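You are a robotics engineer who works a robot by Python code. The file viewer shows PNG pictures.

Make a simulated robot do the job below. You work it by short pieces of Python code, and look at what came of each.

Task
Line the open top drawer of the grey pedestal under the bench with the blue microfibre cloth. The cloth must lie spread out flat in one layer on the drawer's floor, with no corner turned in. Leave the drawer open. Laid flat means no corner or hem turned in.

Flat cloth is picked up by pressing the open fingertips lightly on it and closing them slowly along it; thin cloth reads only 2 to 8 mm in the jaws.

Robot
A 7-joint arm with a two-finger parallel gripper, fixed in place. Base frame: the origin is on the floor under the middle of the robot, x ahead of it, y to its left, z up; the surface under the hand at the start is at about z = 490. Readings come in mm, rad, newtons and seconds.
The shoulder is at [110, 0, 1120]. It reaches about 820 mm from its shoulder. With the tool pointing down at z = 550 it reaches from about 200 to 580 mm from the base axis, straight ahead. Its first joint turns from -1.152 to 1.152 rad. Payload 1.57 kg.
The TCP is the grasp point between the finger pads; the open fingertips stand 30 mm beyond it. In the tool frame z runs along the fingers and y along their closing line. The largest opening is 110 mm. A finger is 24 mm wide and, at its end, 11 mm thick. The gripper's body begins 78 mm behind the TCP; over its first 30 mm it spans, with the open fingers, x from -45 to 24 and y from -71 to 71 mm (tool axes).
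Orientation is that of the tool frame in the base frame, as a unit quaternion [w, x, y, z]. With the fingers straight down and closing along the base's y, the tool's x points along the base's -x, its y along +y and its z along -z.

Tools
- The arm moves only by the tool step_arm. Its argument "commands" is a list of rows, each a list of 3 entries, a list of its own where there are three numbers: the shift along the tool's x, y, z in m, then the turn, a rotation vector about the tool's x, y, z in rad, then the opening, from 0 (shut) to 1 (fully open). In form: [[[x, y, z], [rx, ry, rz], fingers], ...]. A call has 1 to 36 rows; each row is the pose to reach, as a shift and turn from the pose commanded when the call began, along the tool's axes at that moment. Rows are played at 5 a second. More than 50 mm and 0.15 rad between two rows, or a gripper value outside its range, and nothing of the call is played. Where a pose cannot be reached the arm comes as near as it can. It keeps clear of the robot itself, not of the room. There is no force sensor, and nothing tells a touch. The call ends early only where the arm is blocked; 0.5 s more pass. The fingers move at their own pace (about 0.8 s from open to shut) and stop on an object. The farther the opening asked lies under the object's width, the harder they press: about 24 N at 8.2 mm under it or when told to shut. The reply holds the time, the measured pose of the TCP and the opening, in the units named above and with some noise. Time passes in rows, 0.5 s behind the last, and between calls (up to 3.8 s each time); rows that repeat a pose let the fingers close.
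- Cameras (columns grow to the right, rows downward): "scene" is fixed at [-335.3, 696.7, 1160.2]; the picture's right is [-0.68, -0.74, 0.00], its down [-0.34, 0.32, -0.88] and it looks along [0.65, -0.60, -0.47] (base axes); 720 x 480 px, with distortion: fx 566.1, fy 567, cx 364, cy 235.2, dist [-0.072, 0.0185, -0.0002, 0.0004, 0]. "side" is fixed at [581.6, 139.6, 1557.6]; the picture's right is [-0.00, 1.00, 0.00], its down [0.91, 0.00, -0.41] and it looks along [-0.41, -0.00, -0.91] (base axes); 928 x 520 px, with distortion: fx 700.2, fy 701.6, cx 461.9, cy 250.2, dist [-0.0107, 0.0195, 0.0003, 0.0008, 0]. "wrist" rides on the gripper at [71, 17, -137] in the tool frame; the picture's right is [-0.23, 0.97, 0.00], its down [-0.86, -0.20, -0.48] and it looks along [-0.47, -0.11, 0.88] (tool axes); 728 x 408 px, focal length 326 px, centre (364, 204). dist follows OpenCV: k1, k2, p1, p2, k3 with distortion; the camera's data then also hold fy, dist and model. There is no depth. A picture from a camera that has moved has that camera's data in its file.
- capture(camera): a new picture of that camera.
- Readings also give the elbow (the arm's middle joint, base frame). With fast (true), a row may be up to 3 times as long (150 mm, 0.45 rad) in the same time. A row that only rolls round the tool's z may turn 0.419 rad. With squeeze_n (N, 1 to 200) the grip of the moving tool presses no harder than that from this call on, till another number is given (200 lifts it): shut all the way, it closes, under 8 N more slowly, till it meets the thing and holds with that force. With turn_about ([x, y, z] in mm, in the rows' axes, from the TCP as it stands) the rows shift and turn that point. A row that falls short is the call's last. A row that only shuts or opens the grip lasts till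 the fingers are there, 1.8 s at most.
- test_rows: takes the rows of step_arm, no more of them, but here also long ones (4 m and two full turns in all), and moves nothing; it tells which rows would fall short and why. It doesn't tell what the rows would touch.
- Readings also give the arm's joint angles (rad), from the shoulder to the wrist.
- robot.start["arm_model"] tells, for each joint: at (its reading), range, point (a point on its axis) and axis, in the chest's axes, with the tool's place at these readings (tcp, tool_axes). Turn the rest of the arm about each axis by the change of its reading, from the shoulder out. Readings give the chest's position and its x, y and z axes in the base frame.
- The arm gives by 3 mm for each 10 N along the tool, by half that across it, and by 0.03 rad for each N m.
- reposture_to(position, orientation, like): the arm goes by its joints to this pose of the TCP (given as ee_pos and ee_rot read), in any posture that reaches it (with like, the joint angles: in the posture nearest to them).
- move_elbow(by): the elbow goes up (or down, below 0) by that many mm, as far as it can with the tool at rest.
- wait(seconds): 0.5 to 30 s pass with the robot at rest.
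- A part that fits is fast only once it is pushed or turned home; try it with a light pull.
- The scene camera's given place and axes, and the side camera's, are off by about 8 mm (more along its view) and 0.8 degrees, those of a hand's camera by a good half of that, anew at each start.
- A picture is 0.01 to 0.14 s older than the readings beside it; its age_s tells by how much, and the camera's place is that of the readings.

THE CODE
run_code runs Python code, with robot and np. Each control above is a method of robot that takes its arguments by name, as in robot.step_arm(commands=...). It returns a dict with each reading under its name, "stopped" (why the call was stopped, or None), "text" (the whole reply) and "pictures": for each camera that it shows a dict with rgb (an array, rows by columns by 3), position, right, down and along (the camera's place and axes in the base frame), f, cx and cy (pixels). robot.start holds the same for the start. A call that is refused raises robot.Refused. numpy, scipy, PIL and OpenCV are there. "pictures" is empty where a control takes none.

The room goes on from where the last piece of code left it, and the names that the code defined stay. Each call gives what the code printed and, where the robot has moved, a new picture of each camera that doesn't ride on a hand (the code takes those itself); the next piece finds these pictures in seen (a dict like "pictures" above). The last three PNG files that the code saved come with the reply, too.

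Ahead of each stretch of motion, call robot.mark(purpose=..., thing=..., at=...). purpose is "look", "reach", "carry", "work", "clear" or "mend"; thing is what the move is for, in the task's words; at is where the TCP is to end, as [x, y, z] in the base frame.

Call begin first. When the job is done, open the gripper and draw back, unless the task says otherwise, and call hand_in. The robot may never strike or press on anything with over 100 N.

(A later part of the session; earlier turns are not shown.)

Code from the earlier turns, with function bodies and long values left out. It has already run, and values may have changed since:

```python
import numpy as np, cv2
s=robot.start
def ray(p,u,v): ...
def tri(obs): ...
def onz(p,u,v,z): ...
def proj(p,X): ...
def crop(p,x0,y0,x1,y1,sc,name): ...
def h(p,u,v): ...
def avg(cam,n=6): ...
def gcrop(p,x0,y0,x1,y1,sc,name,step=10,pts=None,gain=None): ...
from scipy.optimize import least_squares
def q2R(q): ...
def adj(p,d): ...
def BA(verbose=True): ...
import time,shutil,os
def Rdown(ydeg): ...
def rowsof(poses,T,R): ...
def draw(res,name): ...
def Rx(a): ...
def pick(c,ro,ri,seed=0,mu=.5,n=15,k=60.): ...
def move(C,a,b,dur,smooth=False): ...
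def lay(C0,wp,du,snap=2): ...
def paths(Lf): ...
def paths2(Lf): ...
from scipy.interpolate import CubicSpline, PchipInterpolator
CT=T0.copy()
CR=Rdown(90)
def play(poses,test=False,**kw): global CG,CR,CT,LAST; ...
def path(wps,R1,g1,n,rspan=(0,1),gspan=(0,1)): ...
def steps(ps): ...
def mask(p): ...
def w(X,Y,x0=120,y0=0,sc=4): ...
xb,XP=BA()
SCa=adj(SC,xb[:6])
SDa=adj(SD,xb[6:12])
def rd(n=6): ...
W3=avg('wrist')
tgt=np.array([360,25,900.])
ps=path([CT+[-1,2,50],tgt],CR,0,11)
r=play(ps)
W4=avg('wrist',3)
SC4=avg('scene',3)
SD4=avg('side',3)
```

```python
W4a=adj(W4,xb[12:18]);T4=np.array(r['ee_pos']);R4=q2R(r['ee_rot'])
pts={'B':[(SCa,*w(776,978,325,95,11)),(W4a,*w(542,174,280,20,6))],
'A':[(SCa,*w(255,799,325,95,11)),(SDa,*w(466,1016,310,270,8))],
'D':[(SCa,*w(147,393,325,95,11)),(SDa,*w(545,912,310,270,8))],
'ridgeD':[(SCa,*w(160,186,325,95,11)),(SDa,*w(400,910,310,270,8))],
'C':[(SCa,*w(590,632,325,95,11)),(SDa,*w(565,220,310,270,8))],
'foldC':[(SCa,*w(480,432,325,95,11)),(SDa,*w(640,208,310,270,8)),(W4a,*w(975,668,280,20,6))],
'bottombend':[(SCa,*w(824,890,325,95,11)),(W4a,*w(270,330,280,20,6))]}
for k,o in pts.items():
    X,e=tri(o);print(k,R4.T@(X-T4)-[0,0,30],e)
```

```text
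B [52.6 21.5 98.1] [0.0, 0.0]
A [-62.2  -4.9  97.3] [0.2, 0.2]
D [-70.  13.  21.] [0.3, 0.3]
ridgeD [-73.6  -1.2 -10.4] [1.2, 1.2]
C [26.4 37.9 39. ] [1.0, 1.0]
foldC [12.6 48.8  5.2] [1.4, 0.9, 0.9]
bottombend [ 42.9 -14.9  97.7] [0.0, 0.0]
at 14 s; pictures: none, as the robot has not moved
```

```python
src4=r'''
import numpy as np, scipy.sparse as sp, copy, pickle, sys
from scipy.spatial import cKDTree
from scipy.spatial.transform import Rotation as Rot
def cr(a,b): return np.array([a[1]*b[2]-a[2]*b[1],a[2]*b[0]-a[0]*b[2],a[0]*b[1]-a[1]*b[0]])
def dt3(a,b): return a[0]*b[0]+a[1]*b[1]+a[2]*b[2]
sm=lambda u:u*u*(3-2*u)
class Cloth:
    def __init__(s,c,n=15,L=.149,mu=.5,seed=0,k=40.,mesh=0):
        g=np.linspace(-L/2,L/2,n);X=np.array([[a,b,0] for a in g for b in g]);s.n=n;s.L=L;T=[]
        for i in range(n-1):
            for j in range(n-1):
                a,b,c2,d=i*n+j,(i+1)*n+j,(i+1)*n+j+1,i*n+j+1
                T+=[[a,b,c2],[a,c2,d]] if [(i+j)%2,1,0][mesh] else [[a,b,d],[b,c2,d]]
        s.T=T=np.array(T);E={}
        for t in T:
            for q in range(3): E.setdefault(tuple(sorted((t[q],t[(q+1)%3]))),[]).append(t[(q+2)%3])
        ed=np.array(list(E));m=len(ed);N=n*n
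        s.D=sp.csr_matrix((np.r_[np.ones(m),-np.ones(m)],(np.r_[np.arange(m),np.arange(m)],np.r_[ed[:,0],ed[:,1]])),(m,N));s.DT=s.D.T.tocsr()
        s.l0=np.linalg.norm(s.D@X,axis=1);rho=.25;s.m=rho*L*L/N;B=rho*9.81*c**3
        s.Hg=Hg=np.array([[o[0],o[1],a,b] for (a,b),o in E.items() if len(o)==2]).T
        s.kb=B*((X[Hg[2]]-X[Hg[3]])**2).sum(1)/(L/(n-1))**2
        s.S=sp.csr_matrix((np.ones(Hg.size),(Hg.ravel(),np.arange(Hg.size))),(N,Hg.size))
        s.X0=X.copy();s.r=np.random.default_rng(seed);s.X=X.copy();s.V=0*X;s.k=k;s.mu=mu;s.ext=0
        s.dt=1.3/np.sqrt((B/(L/(n-1))**2*200+8*k)/s.m);s.cnt=0;s.pairs=None;s.th=np.zeros(Hg.shape[1]);s.Fb=0*X
    def bend(s):
        x=s.X.T[:,s.Hg];x1,x2,x3,x4=x[:,0],x[:,1],x[:,2],x[:,3];E=x4-x3;a=x1-x3;b=x1-x4;c=x2-x4;d=x2-x3
        N1=cr(a,b);N2=cr(c,d);l=np.sqrt(dt3(E,E));th=np.arctan2(dt3(cr(N1,N2),E)/l,dt3(N1,N2))
        s.th=s.th+(th-s.th+np.pi)%(2*np.pi)-np.pi
        f=s.kb*s.th;N1=N1*(f/np.maximum(dt3(N1,N1),2e-9));N2=N2*(f/np.maximum(dt3(N2,N2),2e-9))
        u3=(dt3(b,E)*N1+dt3(c,E)*N2)/l;u1=l*N1;u2=l*N2
        s.Fb=s.S@np.concatenate([u1,u2,u3,-u1-u2-u3],1).T
    def nb(s):
        X=s.X;C=X[s.T].mean(1);pr=cKDTree(X).sparse_distance_matrix(cKDTree(C),.010,output_type='ndarray')
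        v,t=pr['i'],pr['j'];ok=np.linalg.norm(s.X0[v]-s.X0[s.T[t]].mean(1),axis=1)>.015
        v,t=v[ok],t[ok];s.pairs=None
        if not len(v): return
        P=X[s.T[t]];e1=P[:,1]-P[:,0];e2=P[:,2]-P[:,0];nn=np.cross(e1,e2);a2=(nn*nn).sum(1);d=X[v]-P[:,0]
        b1=(np.cross(d,e2)*nn).sum(1)/a2;b2=(np.cross(e1,d)*nn).sum(1)/a2;b0=1-b1-b2;nn/=np.sqrt(a2)[:,None];hh=(d*nn).sum(1)
        ok=(np.minimum(np.minimum(b0,b1),b2)>-.1)&(abs(hh)<.006)
        if not ok.any(): return
        v,t,nn=v[ok],t[ok],nn[ok]*np.sign(hh[ok])[:,None];m=len(v)
        M=sp.csr_matrix((np.c_[np.ones(m),-b0[ok],-b1[ok],-b2[ok]].ravel(),np.c_[v,s.T[t]].ravel(),np.arange(m+1)*4),(m,len(X)))
        s.pairs=(M,M.T.tocsr(),nn)
    def run(s,dur,f):
        ns=int(dur/s.dt);dt=s.dt
        for i in range(ns):
            if s.cnt%25==0: s.nb()
            s.cnt+=1;s.bend()
            X=s.X;e=s.D@X;l=np.sqrt(np.einsum('ij,ij->i',e,e))
            F=s.Fb-(s.DT@(e*(s.k*(1-s.l0/l))[:,None]+(s.D@s.V)*(.01*s.m/dt)))
            if s.pairs is not None:
                M,MT,nn=s.pairs;hh=np.einsum('ij,ij->i',M@X,nn);F+=MT@(nn*(np.maximum(.0018-hh,0)*6)[:,None])
            V=s.V*(1-3*dt)+F*(dt/s.m)+s.ext*dt;V[:,2]-=9.81*dt
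            j=np.maximum(-(X[:,2]/dt+V[:,2]),0);V[:,2]+=j
            vt=np.sqrt(V[:,0]**2+V[:,1]**2)+1e-12;V[:,:2]*=np.maximum(1-s.mu*j/vt,0)[:,None]
            Xn=X+V*dt;f((i+1)/ns,Xn);s.V=(Xn-X)/dt;s.X=Xn
    def score(s):
        P=s.X[s.T];nz=np.cross(P[:,1]-P[:,0],P[:,2]-P[:,0])[:,2]/2
        return round(float(nz.sum()/s.L**2),3),int((nz<0).sum()),round(float(s.X[:,2].max()*1000),1)
# model frame: y forward, z up, x = -tool x ; pose=(x,y,z,pitch,roll,yaw)
def move(C,b,dur,smooth=False):
    a=C.pose;b=np.r_[b,np.zeros(6-len(b))];C.pose=b;st={'i':0}
    def f(u,X):
        p=a+(b-a)*(sm(u) if smooth else u)
        if st['i']==0 or (b[3:]!=a[3:]).any(): st['R']=Rot.from_euler('xyz',[-p[3],p[4],p[5]],degrees=True).as_matrix()
        st['i']+=1;R=st['R'];d=p[:3]/1000+[0,C.yc,0];X[C.rid]=C.G@R.T+d
        Y=(X-d)@R;pen=np.minimum(np.minimum(.012-abs(Y[:,0]),.013-abs(Y[:,1])),Y[:,2]-.001);pen[C.rid]=0
        for i in np.where(pen>0)[0]:
            aa=[.012-abs(Y[i,0]),.013-abs(Y[i,1]),Y[i,2]-.001];q=int(np.argmin(aa));X[i]+=R[:,q]*aa[q]*(-1 if q==2 else np.sign(Y[i,q]))
    C.run(dur,f)
def corners(C):
    n=C.n;Y=(C.X[[0,n*(n-1),n*n-1,n-1]]-[0,C.yc,0])*1000-C.pose[:3];return (Y*[-1,1,-1]).round().tolist()
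def pick(c,mesh=0,push=6.,g=.0015,**kw):
    C=Cloth(c,mesh=mesh,**kw);X0=C.X0;ym=X0[:,1].max();h=C.L/14
    yo,yi=ym-h,ym-5*h;yc=(yo+yi)/2;w=2*h;col=abs(X0[:,0])<.0125
    C.po=np.where(col&(abs(X0[:,1]-yo)<1e-4))[0];C.pi=np.where(col&(abs(X0[:,1]-yi)<1e-4))[0]
    C.rid=rid=np.where(col&(abs(X0[:,1]-yc)<w+1e-4))[0];s_=X0[rid,1]-yc
    def f(u,X):
        hw=w+(g-w)*u;X[rid,0]=X0[rid,0];X[rid,1]=yc+s_*hw/w;X[rid,2]=(1-abs(s_)/w)*np.sqrt(w*w-hw*hw)
    C.X[:,2]+=.002*np.exp(-((X0[:,1]-yc)/(w*.7))**2)+C.r.random(len(X0))*2e-4
    C.run(.8,f);C.sn=[C.X.copy()];C.G=C.X[rid]-[0,yc,0];C.yc=yc;C.w=w;C.pose=np.zeros(6)
    move(C,[0,10,140],1.2,True);C.c0=corners(C)
    C.ext=np.outer(np.clip(-X0[:,0]/.05,0,1)*(X0[:,1]>0),[0,push,-push]);move(C,C.pose,.5);C.ext=0;move(C,C.pose,1.2);C.sn.append(C.X.copy())
    return C
def lay(C0,wp,mu=None,snap=2,fw=20):
    C=copy.deepcopy(C0)
    if mu: C.mu=mu
    for i,(d,*b) in enumerate(wp):
        move(C,np.array(b,float),d)
        if i==snap: C.sn.append(C.X.copy())
    C.sn.append(C.X.copy());X1=C.X.copy();ix=np.r_[C.po,C.pi];sg=np.r_[np.ones(len(C.po)),-np.ones(len(C.pi))]
    def f(u,X): X[ix]=X1[ix];X[ix,1]+=(sg*(C.w-.002)+fw/1000)*u
    C.run(.7,f);C.run(.5,lambda u,X:None);C.sn.append(C.X.copy())
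    return C.score(),C.sn,C.T
'''
MC={'__name__':'m'};exec(src4,MC)
t=time.time();PK={};res={}
for c in(.011,.013,.015):
    for mesh in(0,1):
        C=MC['pick'](c,mesh);PK[c,mesh]=C;print(c,mesh,C.c0,MC['corners'](C),round(time.time()-t))
        res[c,mesh]=((0,0,0),C.sn+[C.sn[1],C.sn[1]],C.T)
draw(res,'a.png')
print('real B A D C: (53,21,98) (-62,-5,97) (-70,13,21) (26,38,39)')
```

```text
0.011 0 [[35.0, -40.0, 103.0], [-35.0, -40.0, 103.0], [-18.0, 28.0, 42.0], [18.0, 28.0, 42.0]] [[39.0, -34.0, 104.0], [-39.0, -34.0, 104.0], [-19.0, 28.0, 42.0], [19.0, 28.0, 42.0]] 4
0.011 1 [[46.0, 9.0, 107.0], [-35.0, 15.0, 108.0], [-28.0, 56.0, 18.0], [49.0, 6.0, 35.0]] [[41.0, -11.0, 107.0], [-39.0, 17.0, 108.0], [-25.0, 58.0, 16.0], [38.0, -22.0, 37.0]] 7
0.013 0 [[59.0, -35.0, 99.0], [-59.0, -35.0, 99.0], [-28.0, 32.0, 38.0], [28.0, 32.0, 38.0]] [[61.0, -28.0, 100.0], [-61.0, -29.0, 100.0], [-28.0, 31.0, 38.0], [28.0, 31.0, 38.0]] 11
0.013 1 [[63.0, -2.0, 102.0], [-46.0, 12.0, 107.0], [-36.0, 59.0, 10.0], [58.0, 17.0, 27.0]] [[53.0, 16.0, 104.0], [-39.0, 21.0, 107.0], [-25.0, 63.0, 10.0], [46.0, 39.0, 24.0]] 14
0.015 0 [[66.0, -27.0, 98.0], [-66.0, -27.0, 98.0], [-40.0, 37.0, 31.0], [40.0, 37.0, 31.0]] [[66.0, -23.0, 99.0], [-66.0, -23.0, 99.0], [-42.0, 35.0, 31.0], [42.0, 35.0, 31.0]] 18
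0.015 1 [[71.0, -12.0, 97.0], [-56.0, 4.0, 105.0], [-44.0, 55.0, 9.0], [61.0, 21.0, 24.0]] [[63.0, 10.0, 101.0], [-47.0, 20.0, 106.0], [-31.0, 61.0, 9.0], [48.0, 41.0, 22.0]] 21
real B A D C: (53,21,98) (-62,-5,97) (-70,13,21) (26,38,39)
at 14 s; pictures: a.png
```

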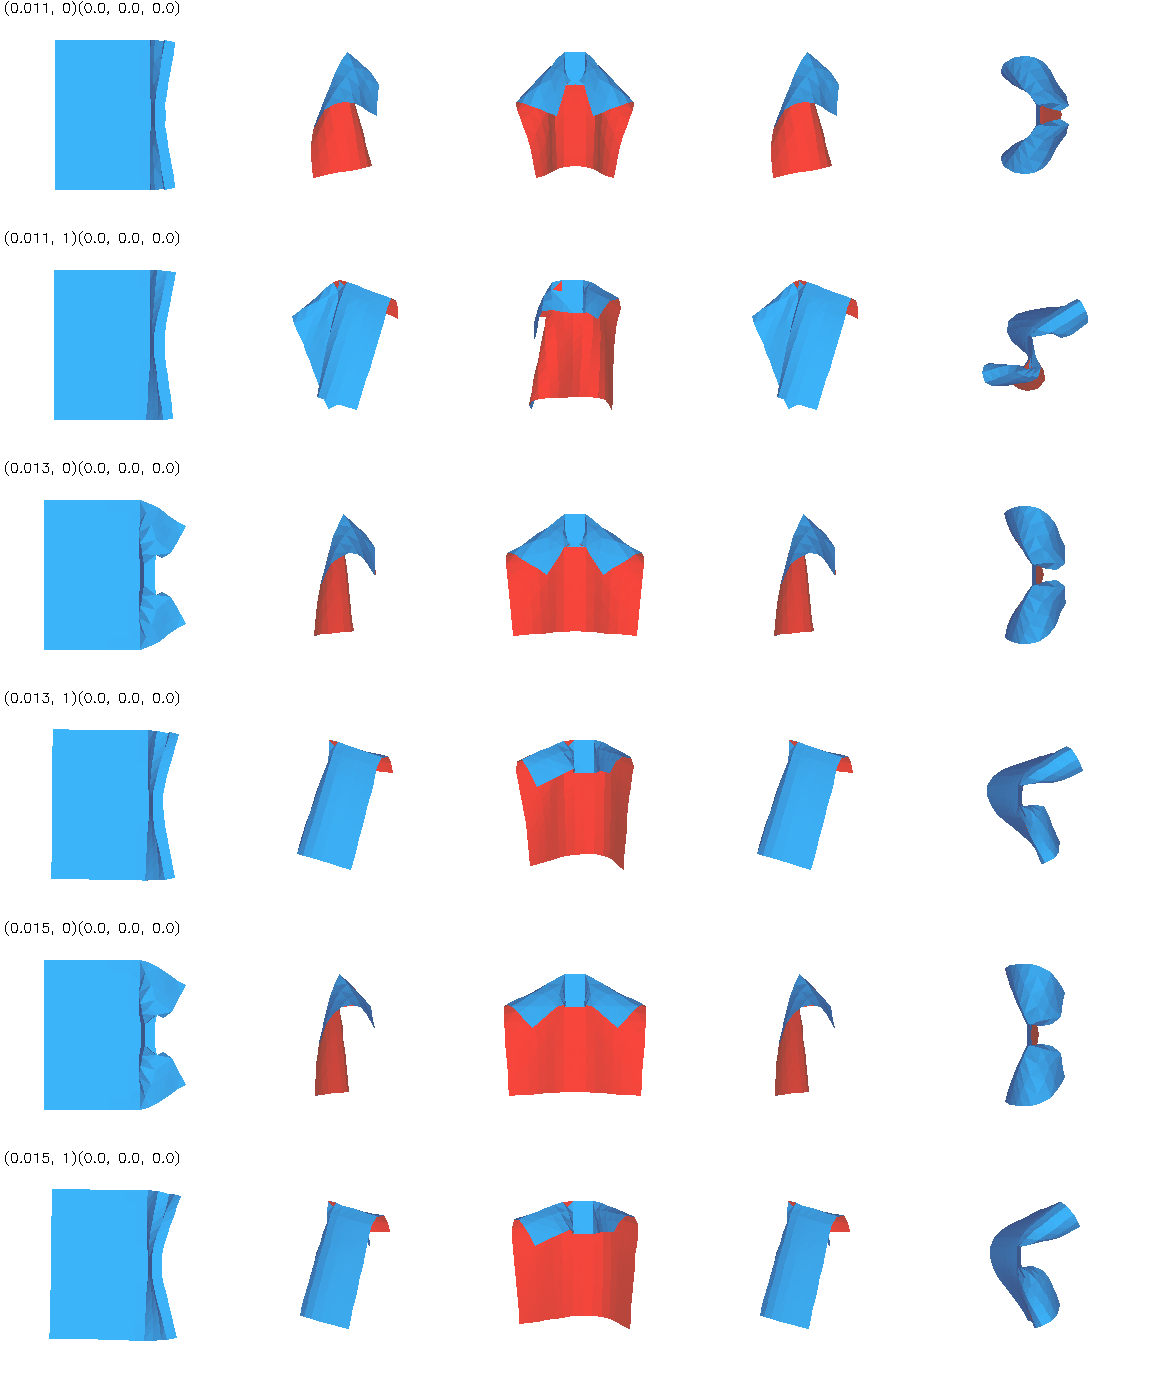

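```python
real=np.array([(53,21,98),(-62,-5,97),(-70,13,21),(26,38,39)]);res={}
for c,k,g in[(.012,40,.003),(.014,40,.003),(.016,40,.003),(.019,40,.003),(.014,10,.002),(.017,10,.002)]:
    C=MC['pick'](c,2,push=0,k=k,g=g);PK[c,k]=C;cc=np.array(MC['corners'](C));print(c,k,cc.tolist(),np.linalg.norm(cc-real,axis=1))
    res[c,k]=((0,0,0),C.sn+[C.sn[1],C.sn[1]],C.T)
draw(res,'a.png')
```

```text
0.012 40 [[42.0, 15.0, 108.0], [-46.0, -7.0, 107.0], [-43.0, -20.0, 36.0], [33.0, 58.0, 13.0]] [16.  19.  45.2 33.5]
0.014 40 [[45.0, 15.0, 107.0], [-55.0, -6.0, 104.0], [-57.0, -8.0, 30.0], [30.0, 63.0, 7.0]] [13.5  9.9 26.3 40.8]
0.016 40 [[52.0, 14.0, 105.0], [-72.0, -7.0, 98.0], [-62.0, 23.0, 22.0], [40.0, 59.0, 6.0]] [ 9.9 10.2 12.8 41.5]
0.019 40 [[70.0, -7.0, 99.0], [-72.0, -20.0, 96.0], [-66.0, 19.0, 19.0], [62.0, 41.0, 7.0]] [32.8 18.1  7.5 48.3]
0.014 10 [[36.0, 16.0, 113.0], [-47.0, 16.0, 108.0], [-31.0, 44.0, 32.0], [18.0, 61.0, 17.0]] [23.2 28.1 51.  32.8]
0.017 10 [[46.0, 13.0, 111.0], [-62.0, 8.0, 103.0], [-46.0, 41.0, 28.0], [31.0, 61.0, 13.0]] [16.8 14.3 37.5 35.1]
at 14 s; pictures: a.png
```

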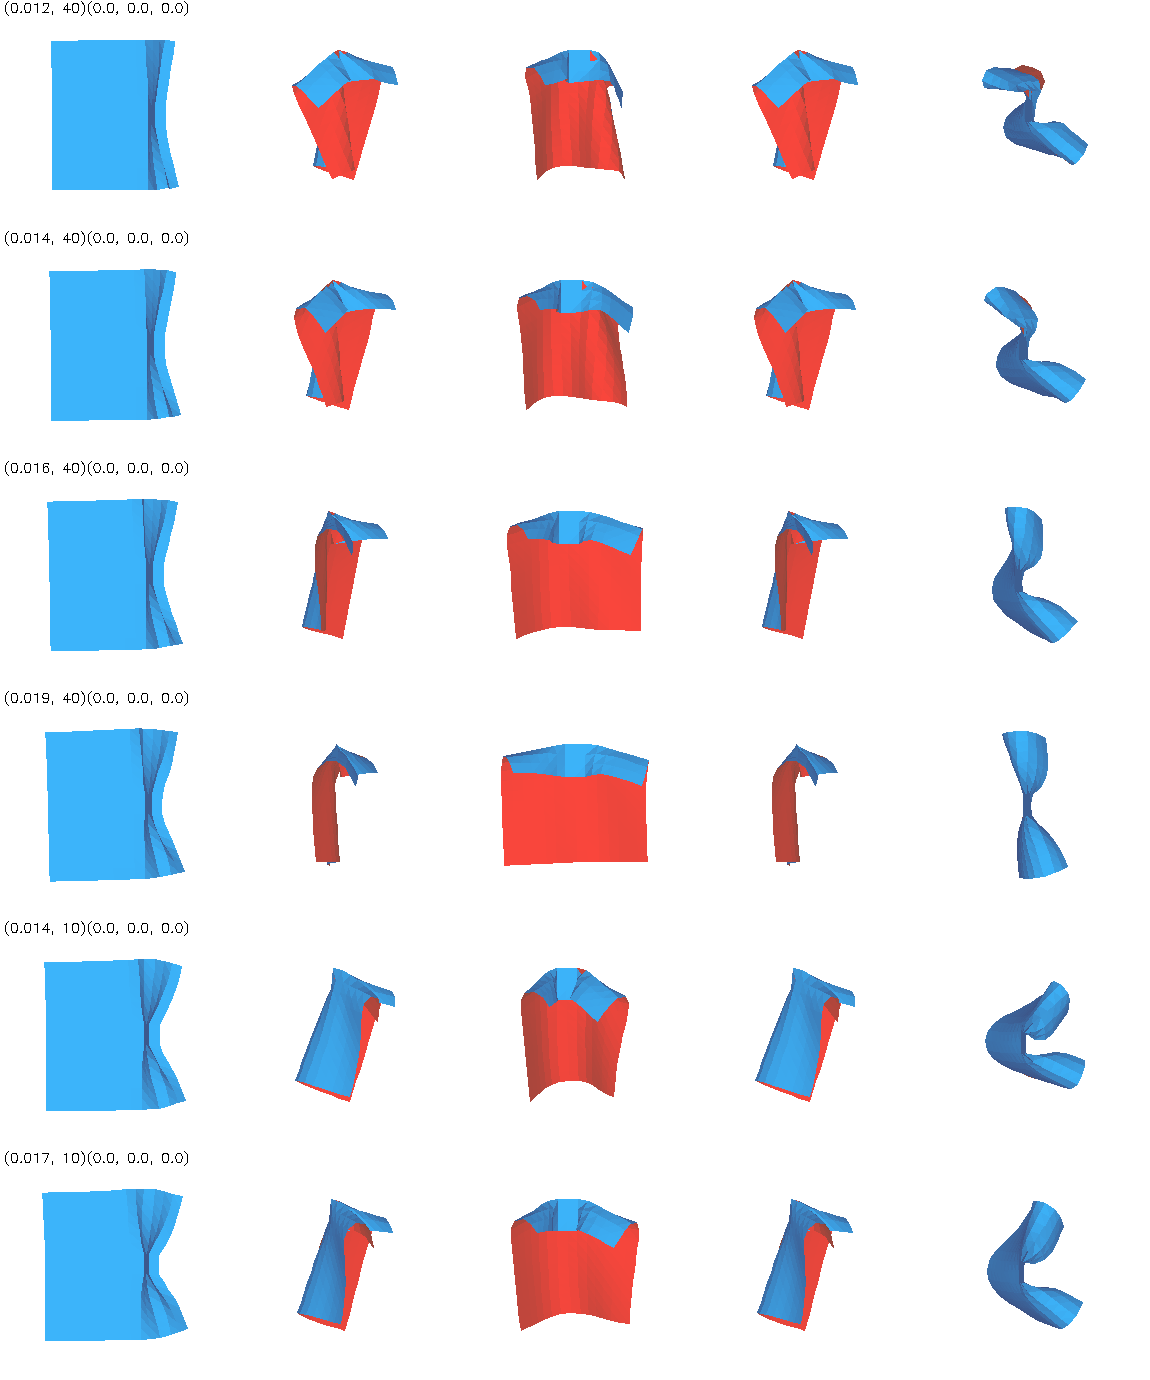

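```python
def mk(lat,back=22,roll=0,pitch=0,zl=28,lat2=0):
    return [(.4,0,10,118,pitch,roll),(.7,lat*.3,65,88,pitch,roll),(.7,lat*.65,115,58,pitch*.7,roll*.7),(.7,lat,160,zl,0,0),(.7,lat+lat2,160-back,0)]
PATHS={'str':mk(0),'lat70':mk(70),'lat140':mk(140,lat2=10)}
t=time.time()
for nm,(k,wp) in zip('abc',PATHS.items()):
    res={}
    for key in[(.014,40),(.016,40),(.014,10)]:
        for mu in(.4,.9): res[(k,*key,mu)]=MC['lay'](PK[key],wp,mu=mu,snap=3)
    draw(res,nm+'.png');print(k,[v[0] for v in res.values()],time.time()-t)
```

```text
str [(1.0, 0, 0.0), (0.845, 26, 22.4), (1.001, 0, 0.0), (0.965, 5, 16.3), (1.001, 0, 0.0), (0.705, 53, 13.4)] 20.160851001739502
lat70 [(1.0, 0, 0.0), (0.875, 6, 21.9), (0.838, 24, 27.7), (0.79, 21, 28.8), (1.001, 0, 0.0), (0.508, 91, 25.1)] 39.38095259666443
lat140 [(1.0, 0, 0.0), (0.807, 23, 27.7), (0.868, 15, 28.9), (0.805, 27, 31.1), (0.833, 28, 20.5), (0.298, 130, 20.5)] 57.48093008995056
at 14 s; pictures: a.png, b.png, c.png
```

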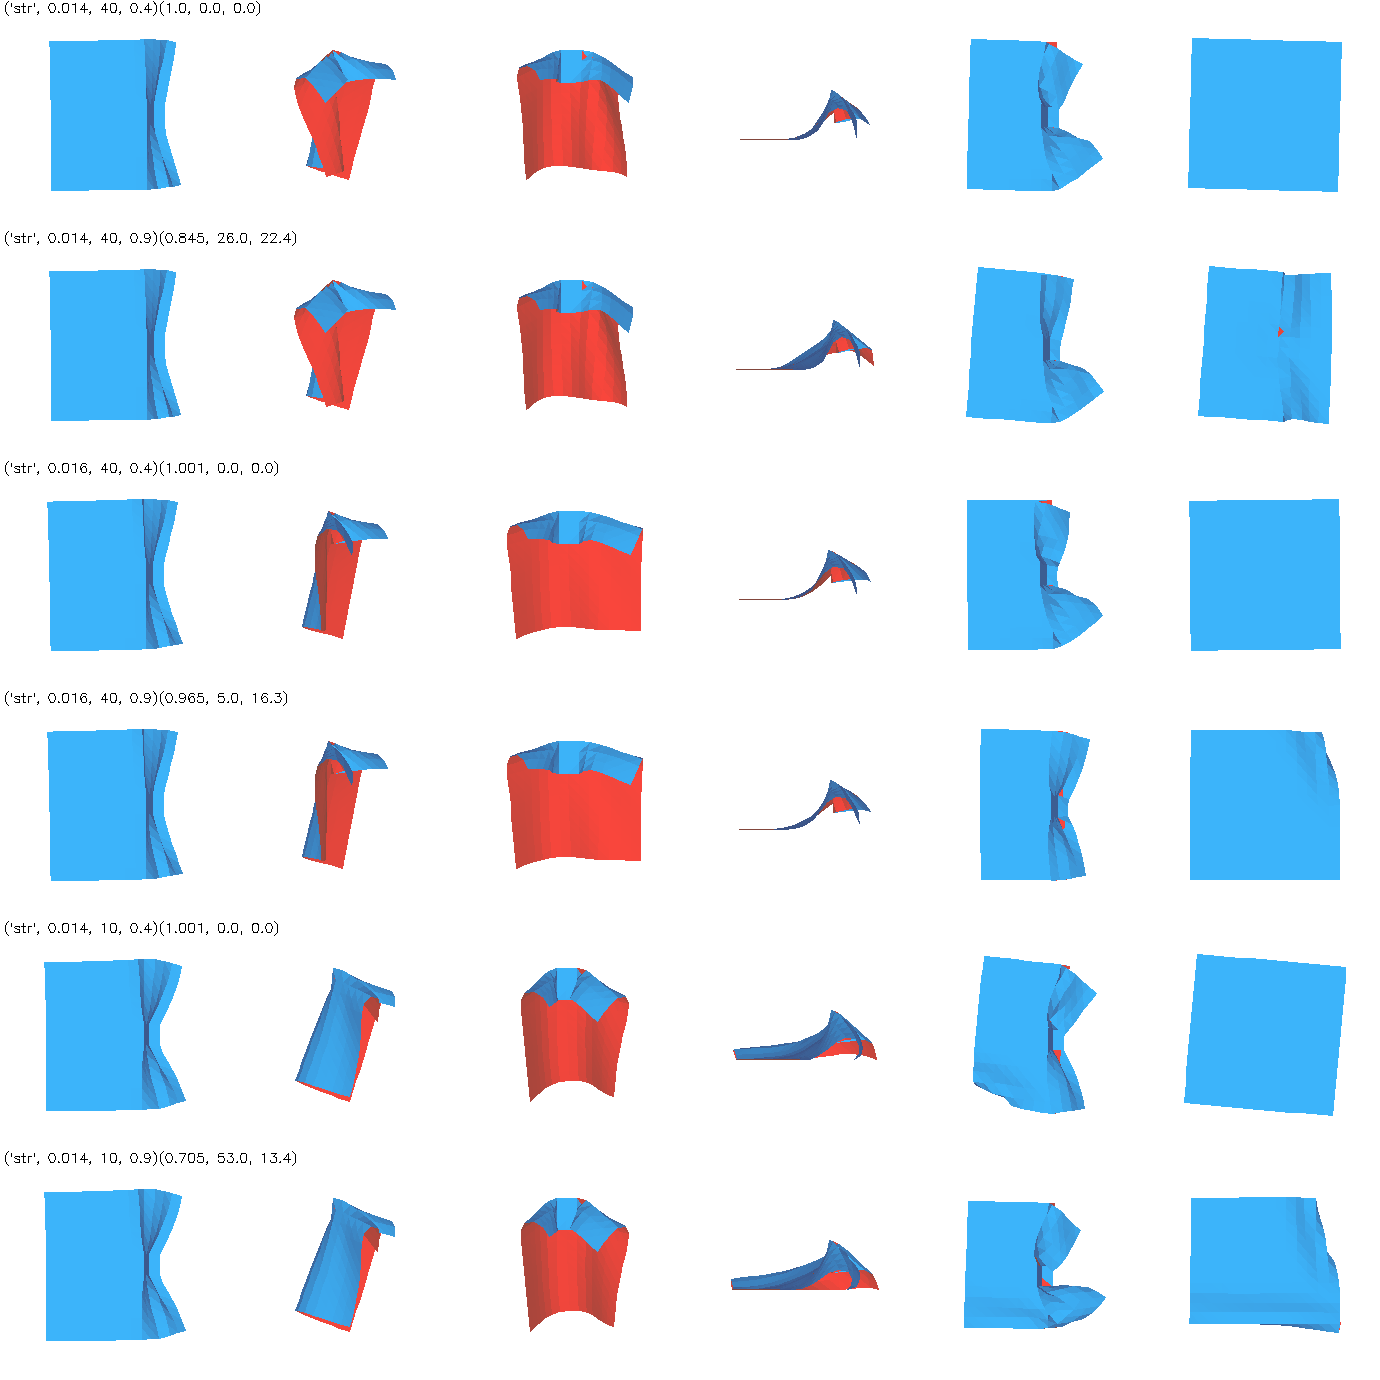

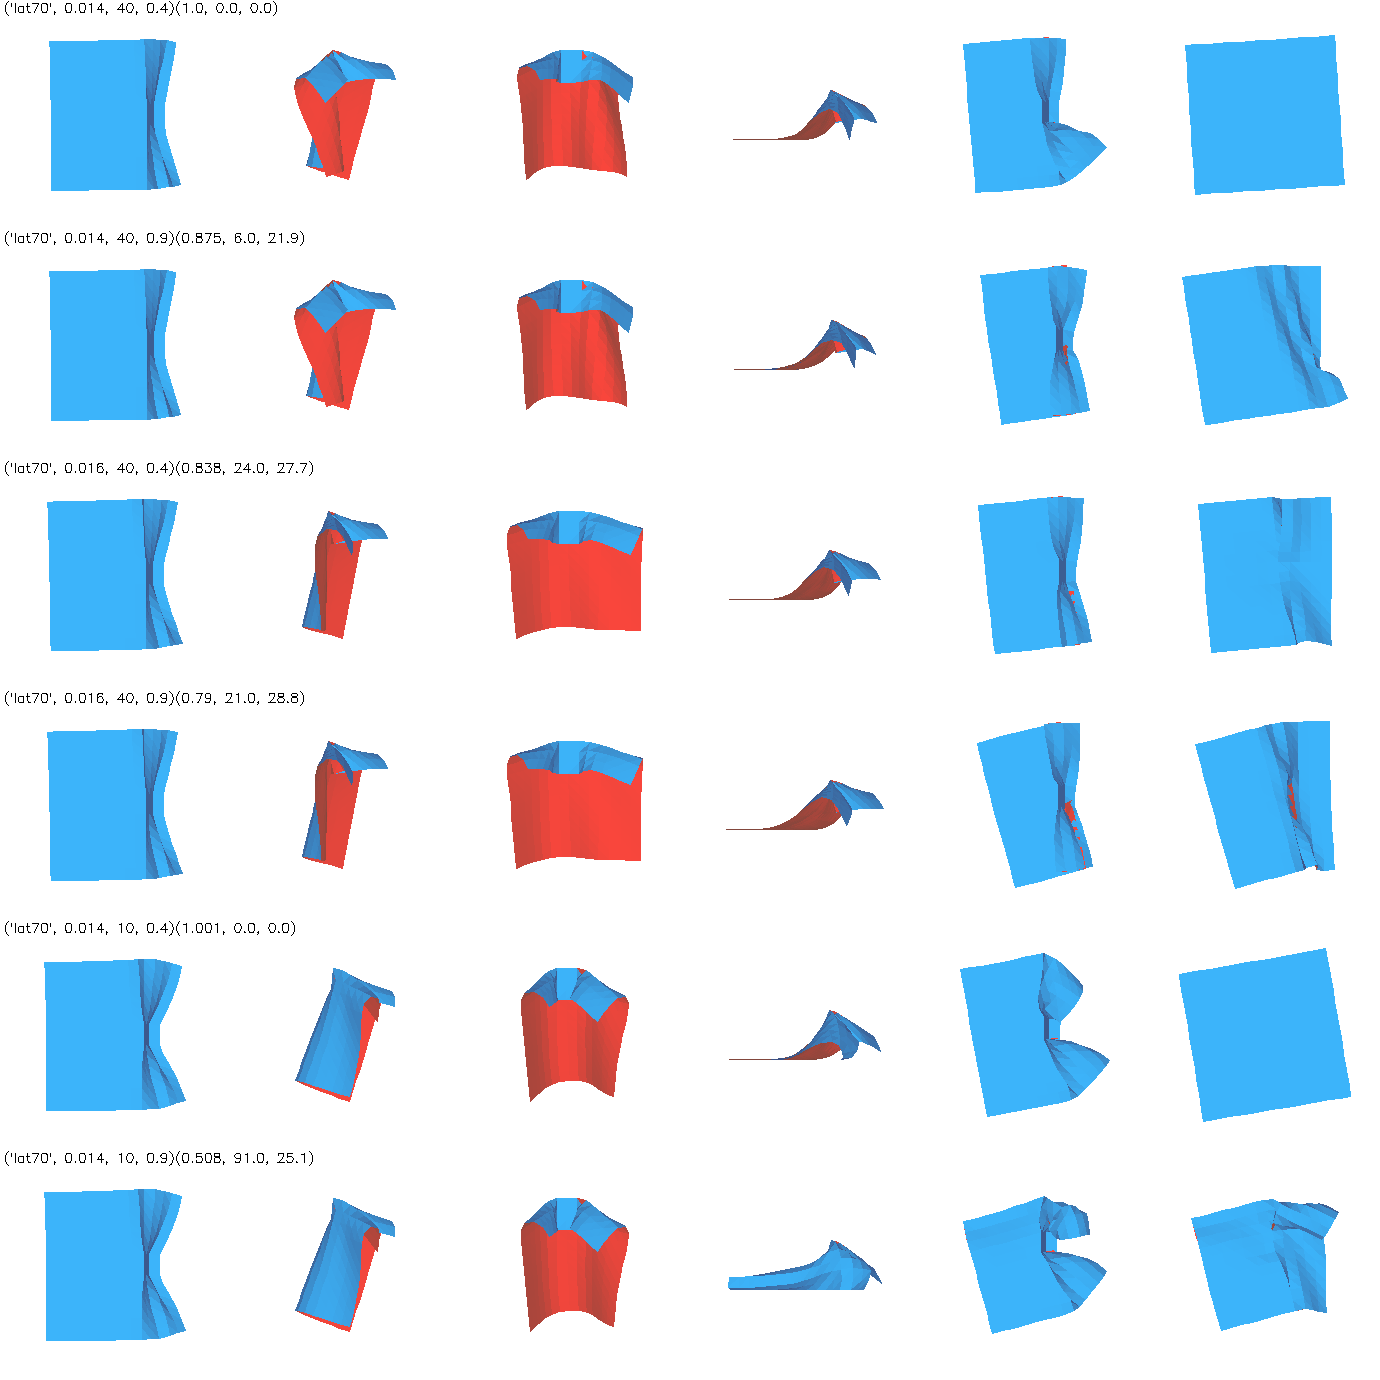

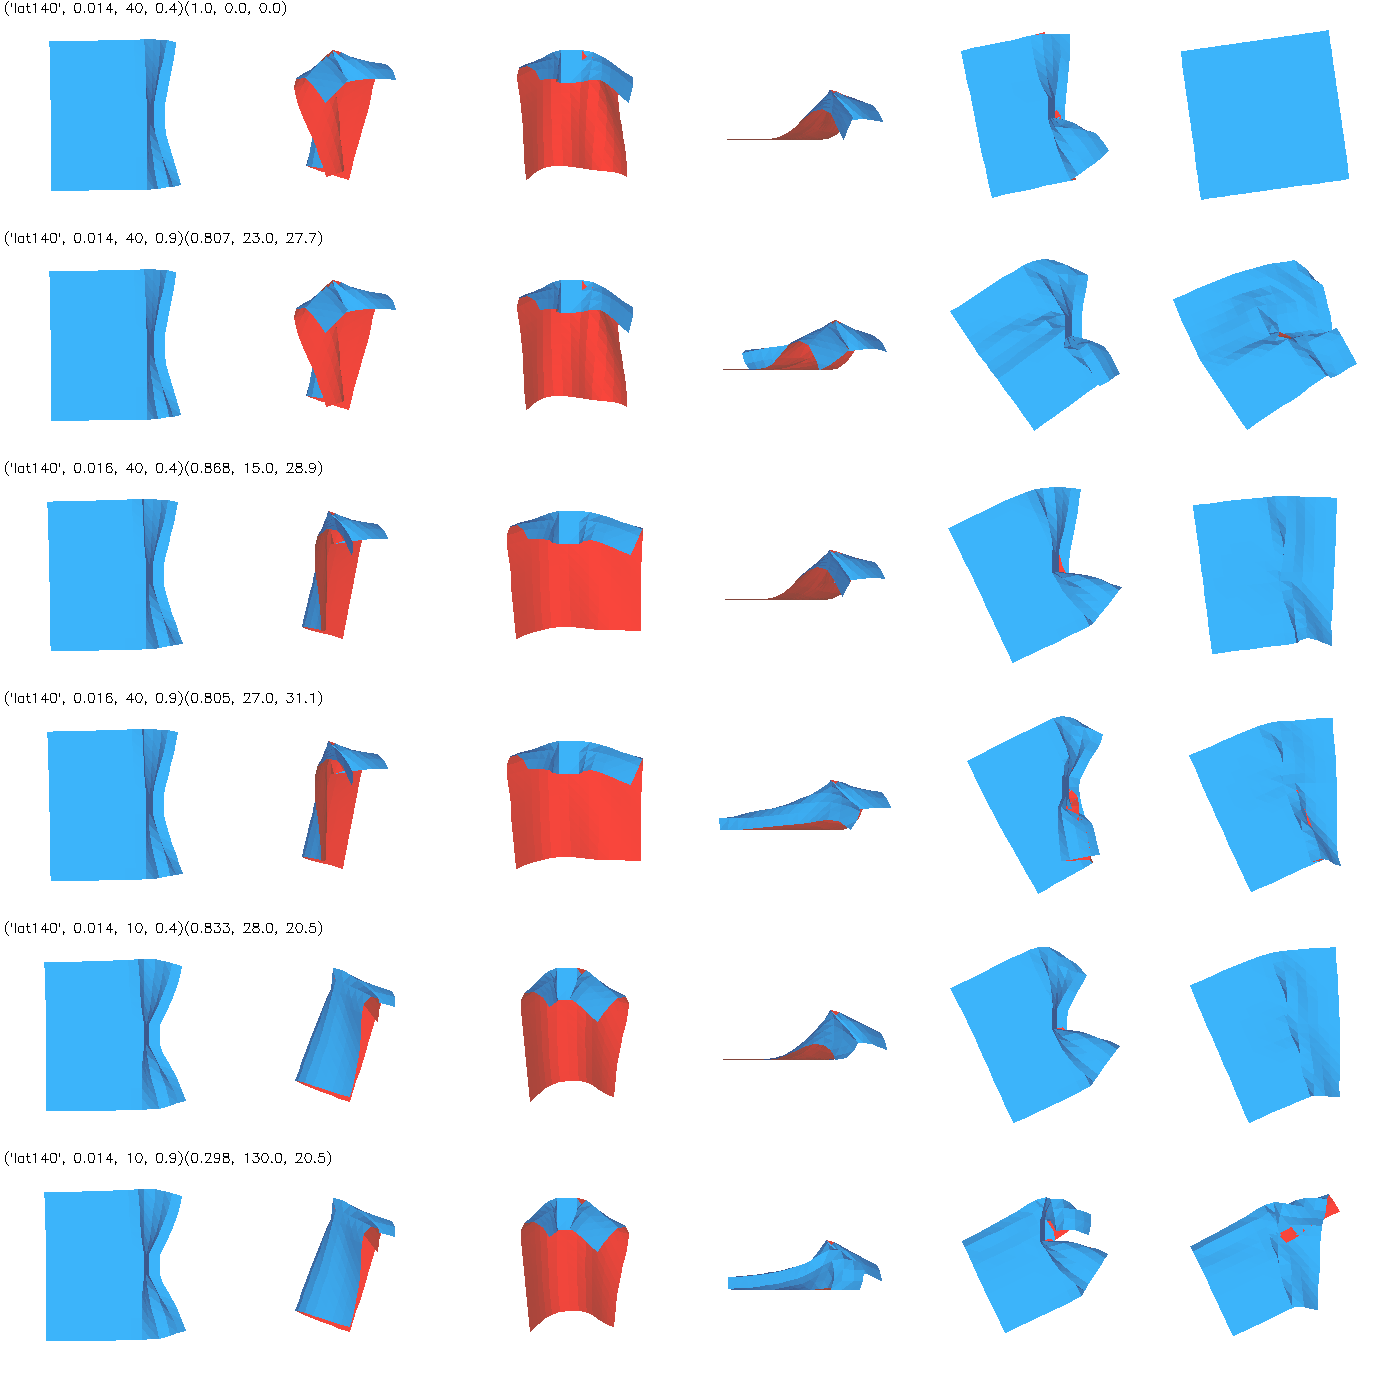

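```python
ZF=489.5
FL=onz(SDa,722.1,334.5,ZF);FR=onz(SDa,567,201.5,ZF);U=(FL-FR)/np.linalg.norm(FL-FR);N=np.array([-U[1],U[0],0])
YD=np.degrees(np.arctan2(U[1],U[0]))+180;RD=Rdown(YD);print(FR,FL,YD)
def D(u,n,hh): return FR+U*u+N*n+[0,0,hh+30]
def toD(X): X=np.array(X)-FR;return np.array([X@U,X@N,X[2]])
tgt=D(285,-165,122)
ps=path([[338,170,897],[328,315,850],[345,392,745],tgt],RD,0,24,rspan=(0,.85));print(steps(ps))
for p,R,g in ps[::2]: print(p,toD(p-[0,0,30]),'cam',toD(p+R@[100,17,-137]))
print(play(ps+[(D(115,-145,25),RD,0),(D(130,-145,0),RD,0),(D(80,-145,0),RD,0.4)],test=True))
```

```text
[ 31.3 322.3 489.5] [266.3 553.1 489.5] 224.4909435999689
(np.float64(29.739230928578884), 0.12538079091294638)
[358.2  34.5 900. ] [  31.5 -434.4  380.5] cam [ -52.9 -378.1  547.5]
[353.   63.1 899.8] [  47.8 -410.4  380.3] cam [ -44.1 -367.6  547.3]
[346.5 102.5 899.1] [  70.8 -377.7  379.6] cam [ -27.7 -353.5  546.6]
[340.  150.6 897.7] [  99.9 -338.8  378.2] cam [  -1.5 -337.3  545.2]
[334.8 204.7 892.8] [ 134.1 -296.6  373.3] cam [  35.3 -319.5  540.3]
[330.3 260.4 876.6] [ 169.9 -253.7  357.1] cam [  79.9 -300.4  524.1]
[328.  313.8 850.7] [ 205.7 -214.   331.2] cam [ 129.8 -281.2  498.2]
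[333.9 356.5 812. ] [ 239.8 -187.6  292.5] cam [ 181.1 -270.4  459.5]
[342.4 385.  766.3] [ 265.9 -173.3  246.8] cam [ 225.  -266.1  413.8]
[346.9 397.  719.7] [ 277.5 -167.9  200.2] cam [ 252.1 -266.1  367.2]
[349.1 402.4 680.1] [ 282.9 -165.6  160.6] cam [ 265.9 -265.6  327.6]
[350.1 404.2 651.1] [ 284.8 -165.   131.6] cam [ 267.8 -265.   298.6]
would fall short: row 25 (row 25: joint 1 at its end (1 is at the shoulder); short by 118.0 mm and 0.0 rad; another posture of the arm reaches the last pose)
at 14 s; pictures: scene, side
```

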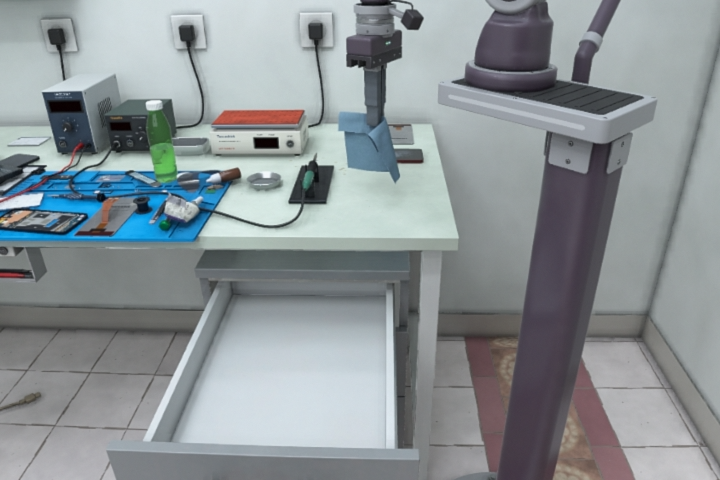

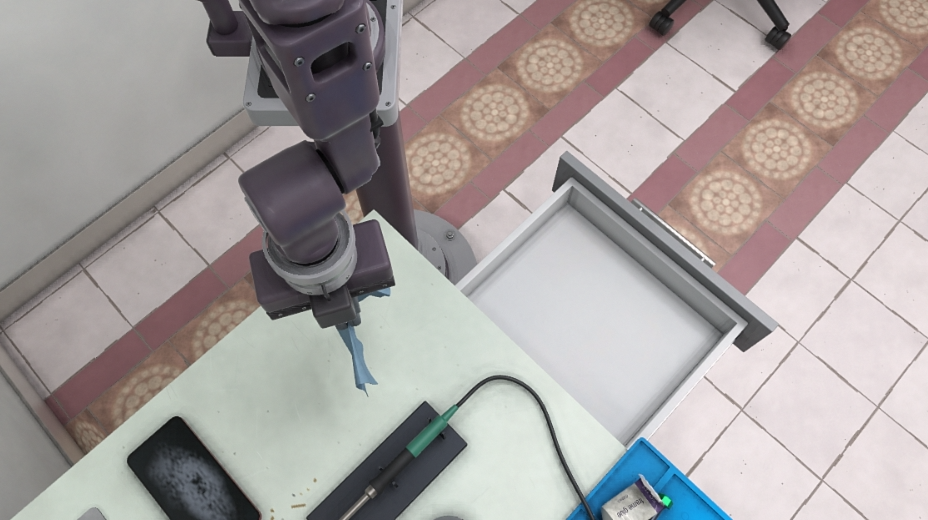

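```python
def drag(u0,u1,n0,n1,n=12,R=RD):
    return [(D(u0+(u1-u0)*f,n0+(n1-n0)*f,122-100*f),R,0) for f in np.arange(1,n+1)/n]
for n0,n1 in[(-165,-145),(-165,-165),(-180,-180)]:
    tgt=D(285,n0,122)
    p1=path([[338,170,897],[328,315,850],[345,392,745],tgt],RD,0,18,rspan=(0,.85))
    p2=drag(285,115,n0,n1)+[(D(130,n1,0),RD,0),(D(110,n1,0),RD,0),(D(90,n1,0),RD,0),(D(70,n1,0),RD,0)]
    print(n0,n1,play(p1+p2,test=True))
```

```text
-165 -145 every row is in reach
-165 -165 would fall short: row 24, 25, 26, 27, 28, 29, 30, 31, 32, 33, 34 (row 24: joint 1 at its end (1 is at the shoulder); short by 17.0 mm and 0.0 rad; another posture of the arm reaches the last pose)
-180 -180 would fall short: row 24, 25, 26, 27, 28, 29, 30, 31, 32, 33, 34 (row 24: joint 1 at its end (1 is at the shoulder); short by 14.0 mm and 0.0 rad; another posture of the arm reaches the last pose)
at 14 s; pictures: scene, side
```

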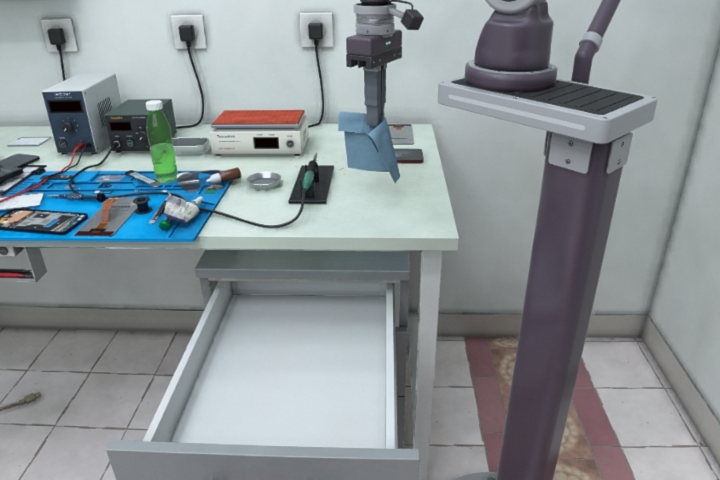

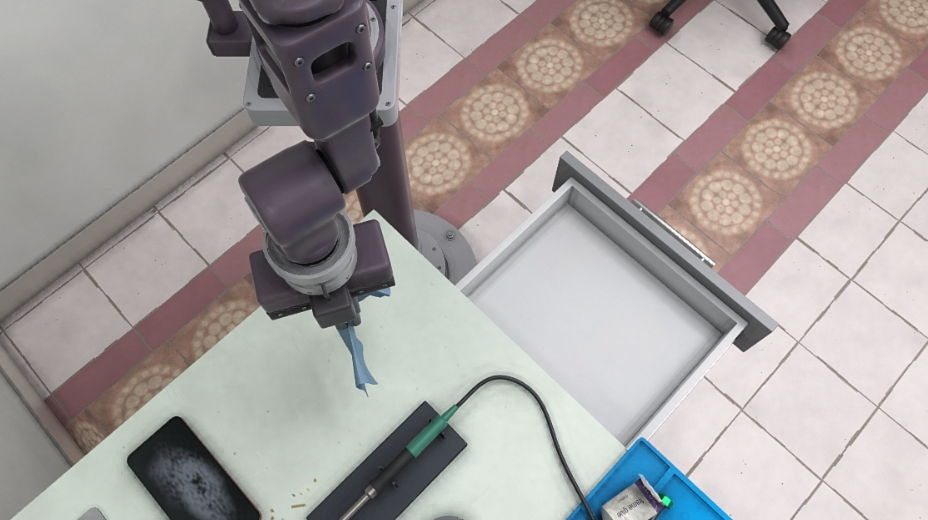

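```python
AM=s['arm_model'];CH=np.array(s['chest position']);LIM=np.array(AM['range'])
def fk(q):
    R=np.eye(3);t=np.zeros(3);pts=[]
    for i in range(7):
        p=np.array(AM['point'][i]);pts.append(R@p+t+CH);a=np.array(AM['axis'][i]);a=a/np.linalg.norm(a)
        Ri=Rot.from_rotvec(a*(q[i]-AM['at'][i])).as_matrix();t=R@(p-Ri@p)+t;R=R@Ri
    return R@np.array(AM['tcp'])+t+CH,R@np.array(AM['tool_axes']).T,np.array(pts)
qn=np.array(LAST['joint angles']);print(fk(qn)[0],LAST['ee_pos'],LAST['elbow'])
def ik(T,R,q0,q1=None):
    def f(q):
        p,Rq,_=fk(q);e=np.r_[p-T,Rot.from_matrix(R.T@Rq).as_rotvec()*300,(q-q0)*.3]
        return np.r_[e,(q[0]-q1)*500] if q1 is not None else e
    o=least_squares(f,np.clip(q0,LIM[:,0]+1e-3,LIM[:,1]-1e-3),bounds=LIM.T);return o.x,np.linalg.norm(o.fun[:6])
np.set_printoptions(precision=2,suppress=True)
for nm,T in[('hover',D(285,-165,122)),('mid',D(200,-155,72)),('end',D(115,-145,25)),('pull',D(80,-145,0))]:
    print(nm,T,np.degrees(np.arctan2(T[1],T[0]-110)))
    for j1 in(-1.1,-.95,-.8,-.6):
        sols=[]
        for j5 in(-2.5,-1.5,-.5,.5,1.5,2.5):
          for j6 in (-.4,.4):
            q,e=ik(T,RD,np.array([j1,1.6,.4,1.3,j5,j6,-j5*.9]),j1)
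            if e<.5 and not any(np.abs(q-x).max()<.1 for x in sols): sols.append(q)
        for q in sols: print('   ',q,fk(q)[2][3].round())
np.set_printoptions(precision=1,suppress=True)
```

```text
[361.2  24.4 900.7] [361.0, 23.6, 901.9] [318.1, 59.0, 1381.6]
hover [350.25 404.3  641.5 ] 59.280092133601904
    [-1.1   1.57 -0.27  1.24 -2.43 -0.42  1.23] [ 269.  296. 1092.]
    [-1.1   1.58  0.07  1.12 -0.16  0.44 -1.11] [ 261.  300. 1088.]
    [-0.95  1.58  0.3   1.25 -0.79  0.43 -0.66] [ 299.  278. 1092.]
    [-0.8   1.62  0.53  1.3  -1.23  0.56 -0.4 ] [ 334.  250. 1080.]
    [-0.6   1.79  0.93  1.32 -1.65  0.9  -0.33] [ 366.  201. 1031.]
mid [282.6  351.87 591.5 ] 63.87046775947814
    [-0.95  1.64  0.18  1.57 -1.96  0.19  0.56] [ 301.  274. 1070.]
    [-0.8   1.69  0.41  1.58 -1.89  0.43  0.32] [ 333.  245. 1053.]
    [-0.6   1.84  0.73  1.57 -1.96  0.77  0.12] [ 364.  195. 1011.]
end [214.96 299.43 544.5 ] 70.68308396818362
    [-0.95  1.8   0.19  1.64 -2.58  0.34  1.17] [ 294.  265. 1019.]
    [-0.8   1.86  0.38  1.67 -2.37  0.54  0.79] [ 323.  233. 1000.]
    [-0.6   1.99  0.63  1.68 -2.3   0.81  0.45] [347. 181. 962.]
pull [189.99 274.91 519.5 ] 73.77612353220039
    [-1.1   1.87  0.25  1.34  1.27 -0.25 -2.59] [246. 282. 994.]
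    [-0.95  1.89  0.2   1.63 -2.66  0.43  1.24] [287. 256. 988.]
    [-0.95  1.91  0.42  1.34  1.25 -0.41 -2.77] [281. 257. 983.]
    [-0.8   1.95  0.37  1.66 -2.49  0.59  0.89] [314. 224. 970.]
    [-0.8   1.98  0.59  1.34  1.17 -0.59 -2.91] [308. 225. 965.]
at 14 s; pictures: none, as the robot has not moved
```

```python
for via in([328,315,850],[300,325,860],[280,335,860],[262,345,860]):
    out=[]
    for n0,n1 in[(-165,-145),(-165,-165),(-165,-130),(-175,-160)]:
        tgt=D(285,n0,122)
        p1=path([[(338+via[0]-328)*.5+169,170,897],via,[(345+via[0]-328)*.3+345*.7,392,745],tgt],RD,0,18,rspan=(0,.85))
        p2=drag(285,115,n0,n1)+[(D(130,n1,0),RD,0),(D(110,n1,0),RD,0),(D(90,n1,0),RD,0),(D(70,n1,0),RD,0)]
        out.append(play(p1+p2,test=True)[:28])
    print(via,out)
```

```text
[328, 315, 850] ['every row is in reach', 'would fall short: row 24, 25', 'every row is in reach', 'would fall short: row 24, 25']
[300, 325, 860] ['every row is in reach', 'would fall short: row 24, 25', 'every row is in reach', 'would fall short: row 24, 25']
[280, 335, 860] ['every row is in reach', 'would fall short: row 24, 25', 'every row is in reach', 'would fall short: row 24, 25']
[262, 345, 860] ['every row is in reach', 'would fall short: row 24, 25', 'every row is in reach', 'would fall short: row 24, 25']
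at 14 s; pictures: scene, side
```

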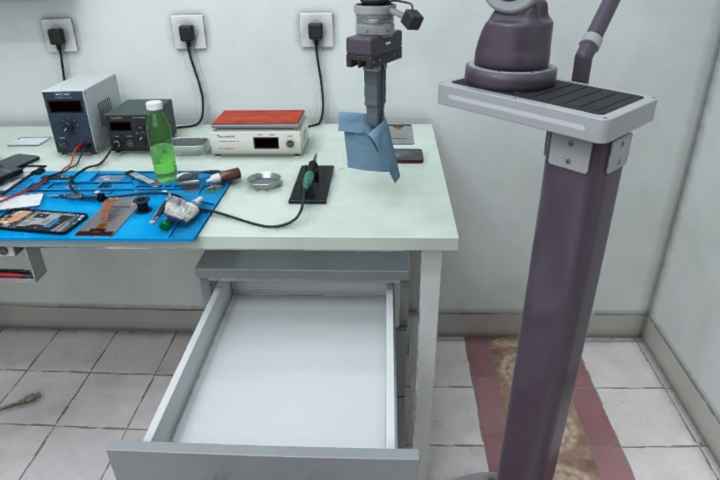

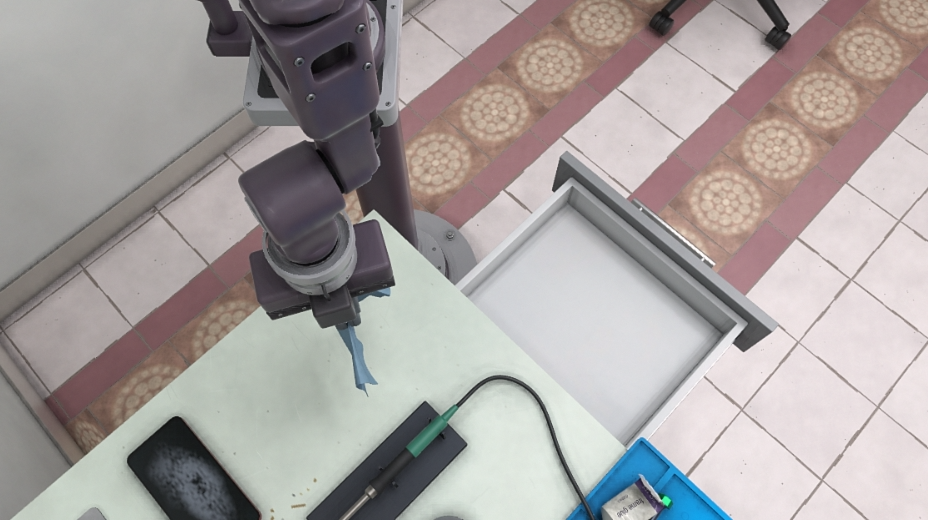

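```python
prof=PchipInterpolator([0,25,55,105,150,165],[122,104,88,58,32,27])
def drag2(u0,n0,n1,s0=0,s1=165,n=12,R=RD):
    return [(D(u0-sv,n0+(n1-n0)*sv/165,float(prof(sv))),R,0) for sv in s0+(s1-s0)*np.arange(1,n+1)/n]
for n0,n1 in[(-165,-155),(-160,-150),(-160,-140),(-155,-130),(-150,-150),(-145,-120)]:
    tgt=D(288,n0,122)
    p1=path([[338,170,897],[328,315,850],[341,396,745],tgt],RD,0,18,rspan=(0,.85))
    p2=drag2(288,n0,n1)+[(D(135,n1,0),RD,0),(D(110,n1,0),RD,0),(D(90,n1,0),RD,0),(D(70,n1,0),RD,0),(D(90,n1,120),RD,0)]
    print(n0,n1,play(p1+p2,test=True)[:60])
```

```text
-165 -155 would fall short: row 24 (row 24: joint 1 at its end (1 is a
-160 -150 every row is in reach
-160 -140 would fall short: row 24 (row 24: joint 1 at its end (1 is a
-155 -130 every row is in reach
-150 -150 every row is in reach
-145 -120 every row is in reach
at 14 s; pictures: scene, side
```

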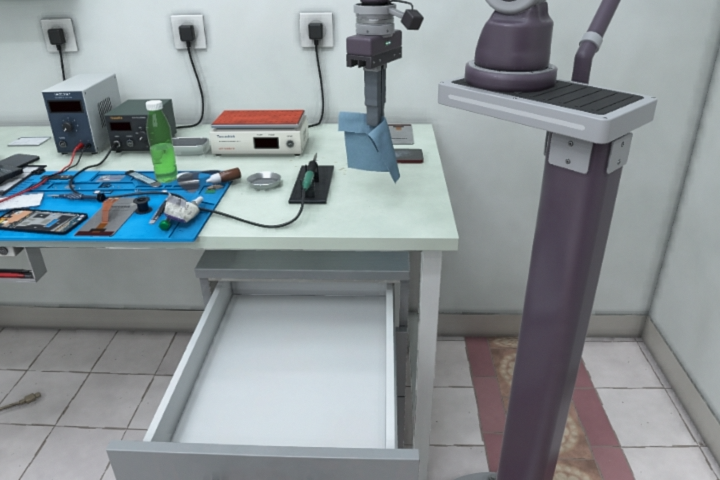

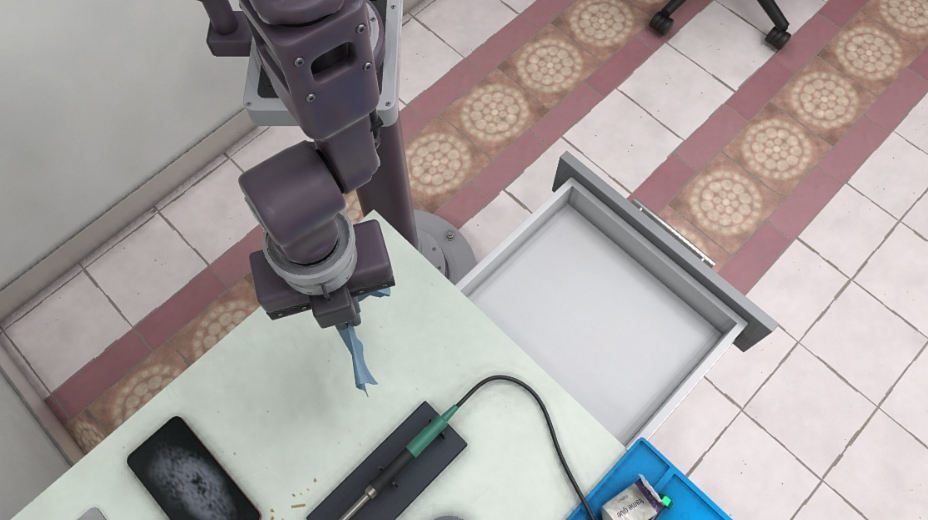

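```python
tgt=D(288,-150,122)
ps=path([[338,170,897],[326,318,850],[337,404,745],tgt],RD,0,25,rspan=(0,.85));print(steps(ps),play(ps,test=True))
robot.mark(purpose='carry',thing='blue microfibre cloth',at=tgt.tolist())
r=play(ps)
for _ in range(6): robot.capture(camera='wrist')
W5=avg('wrist',2);gcrop(W5,0,0,728,408,2,'a.png',step=20)
SC5=avg('scene',3);SD5=avg('side',3)
gcrop(SC5,130,200,330,400,6,'b.png');gcrop(SD5,560,280,760,470,5,'c.png')
```

```text
(np.float64(29.01317999652452), 0.12042262915367212) every row is in reach
t 19.6 stopped None cmd [341.9 417.1 641.5] meas [342.3, 417.2, 642.2] diff [0.4 0.1 0.7] rot err mrad [0.  0.  2.4] open 1.9 q [-0.922, 1.602, 0.405, 1.225, -0.949, 0.506, -0.553]
at 20 s; pictures: scene, side, a.png, b.png, c.png
```

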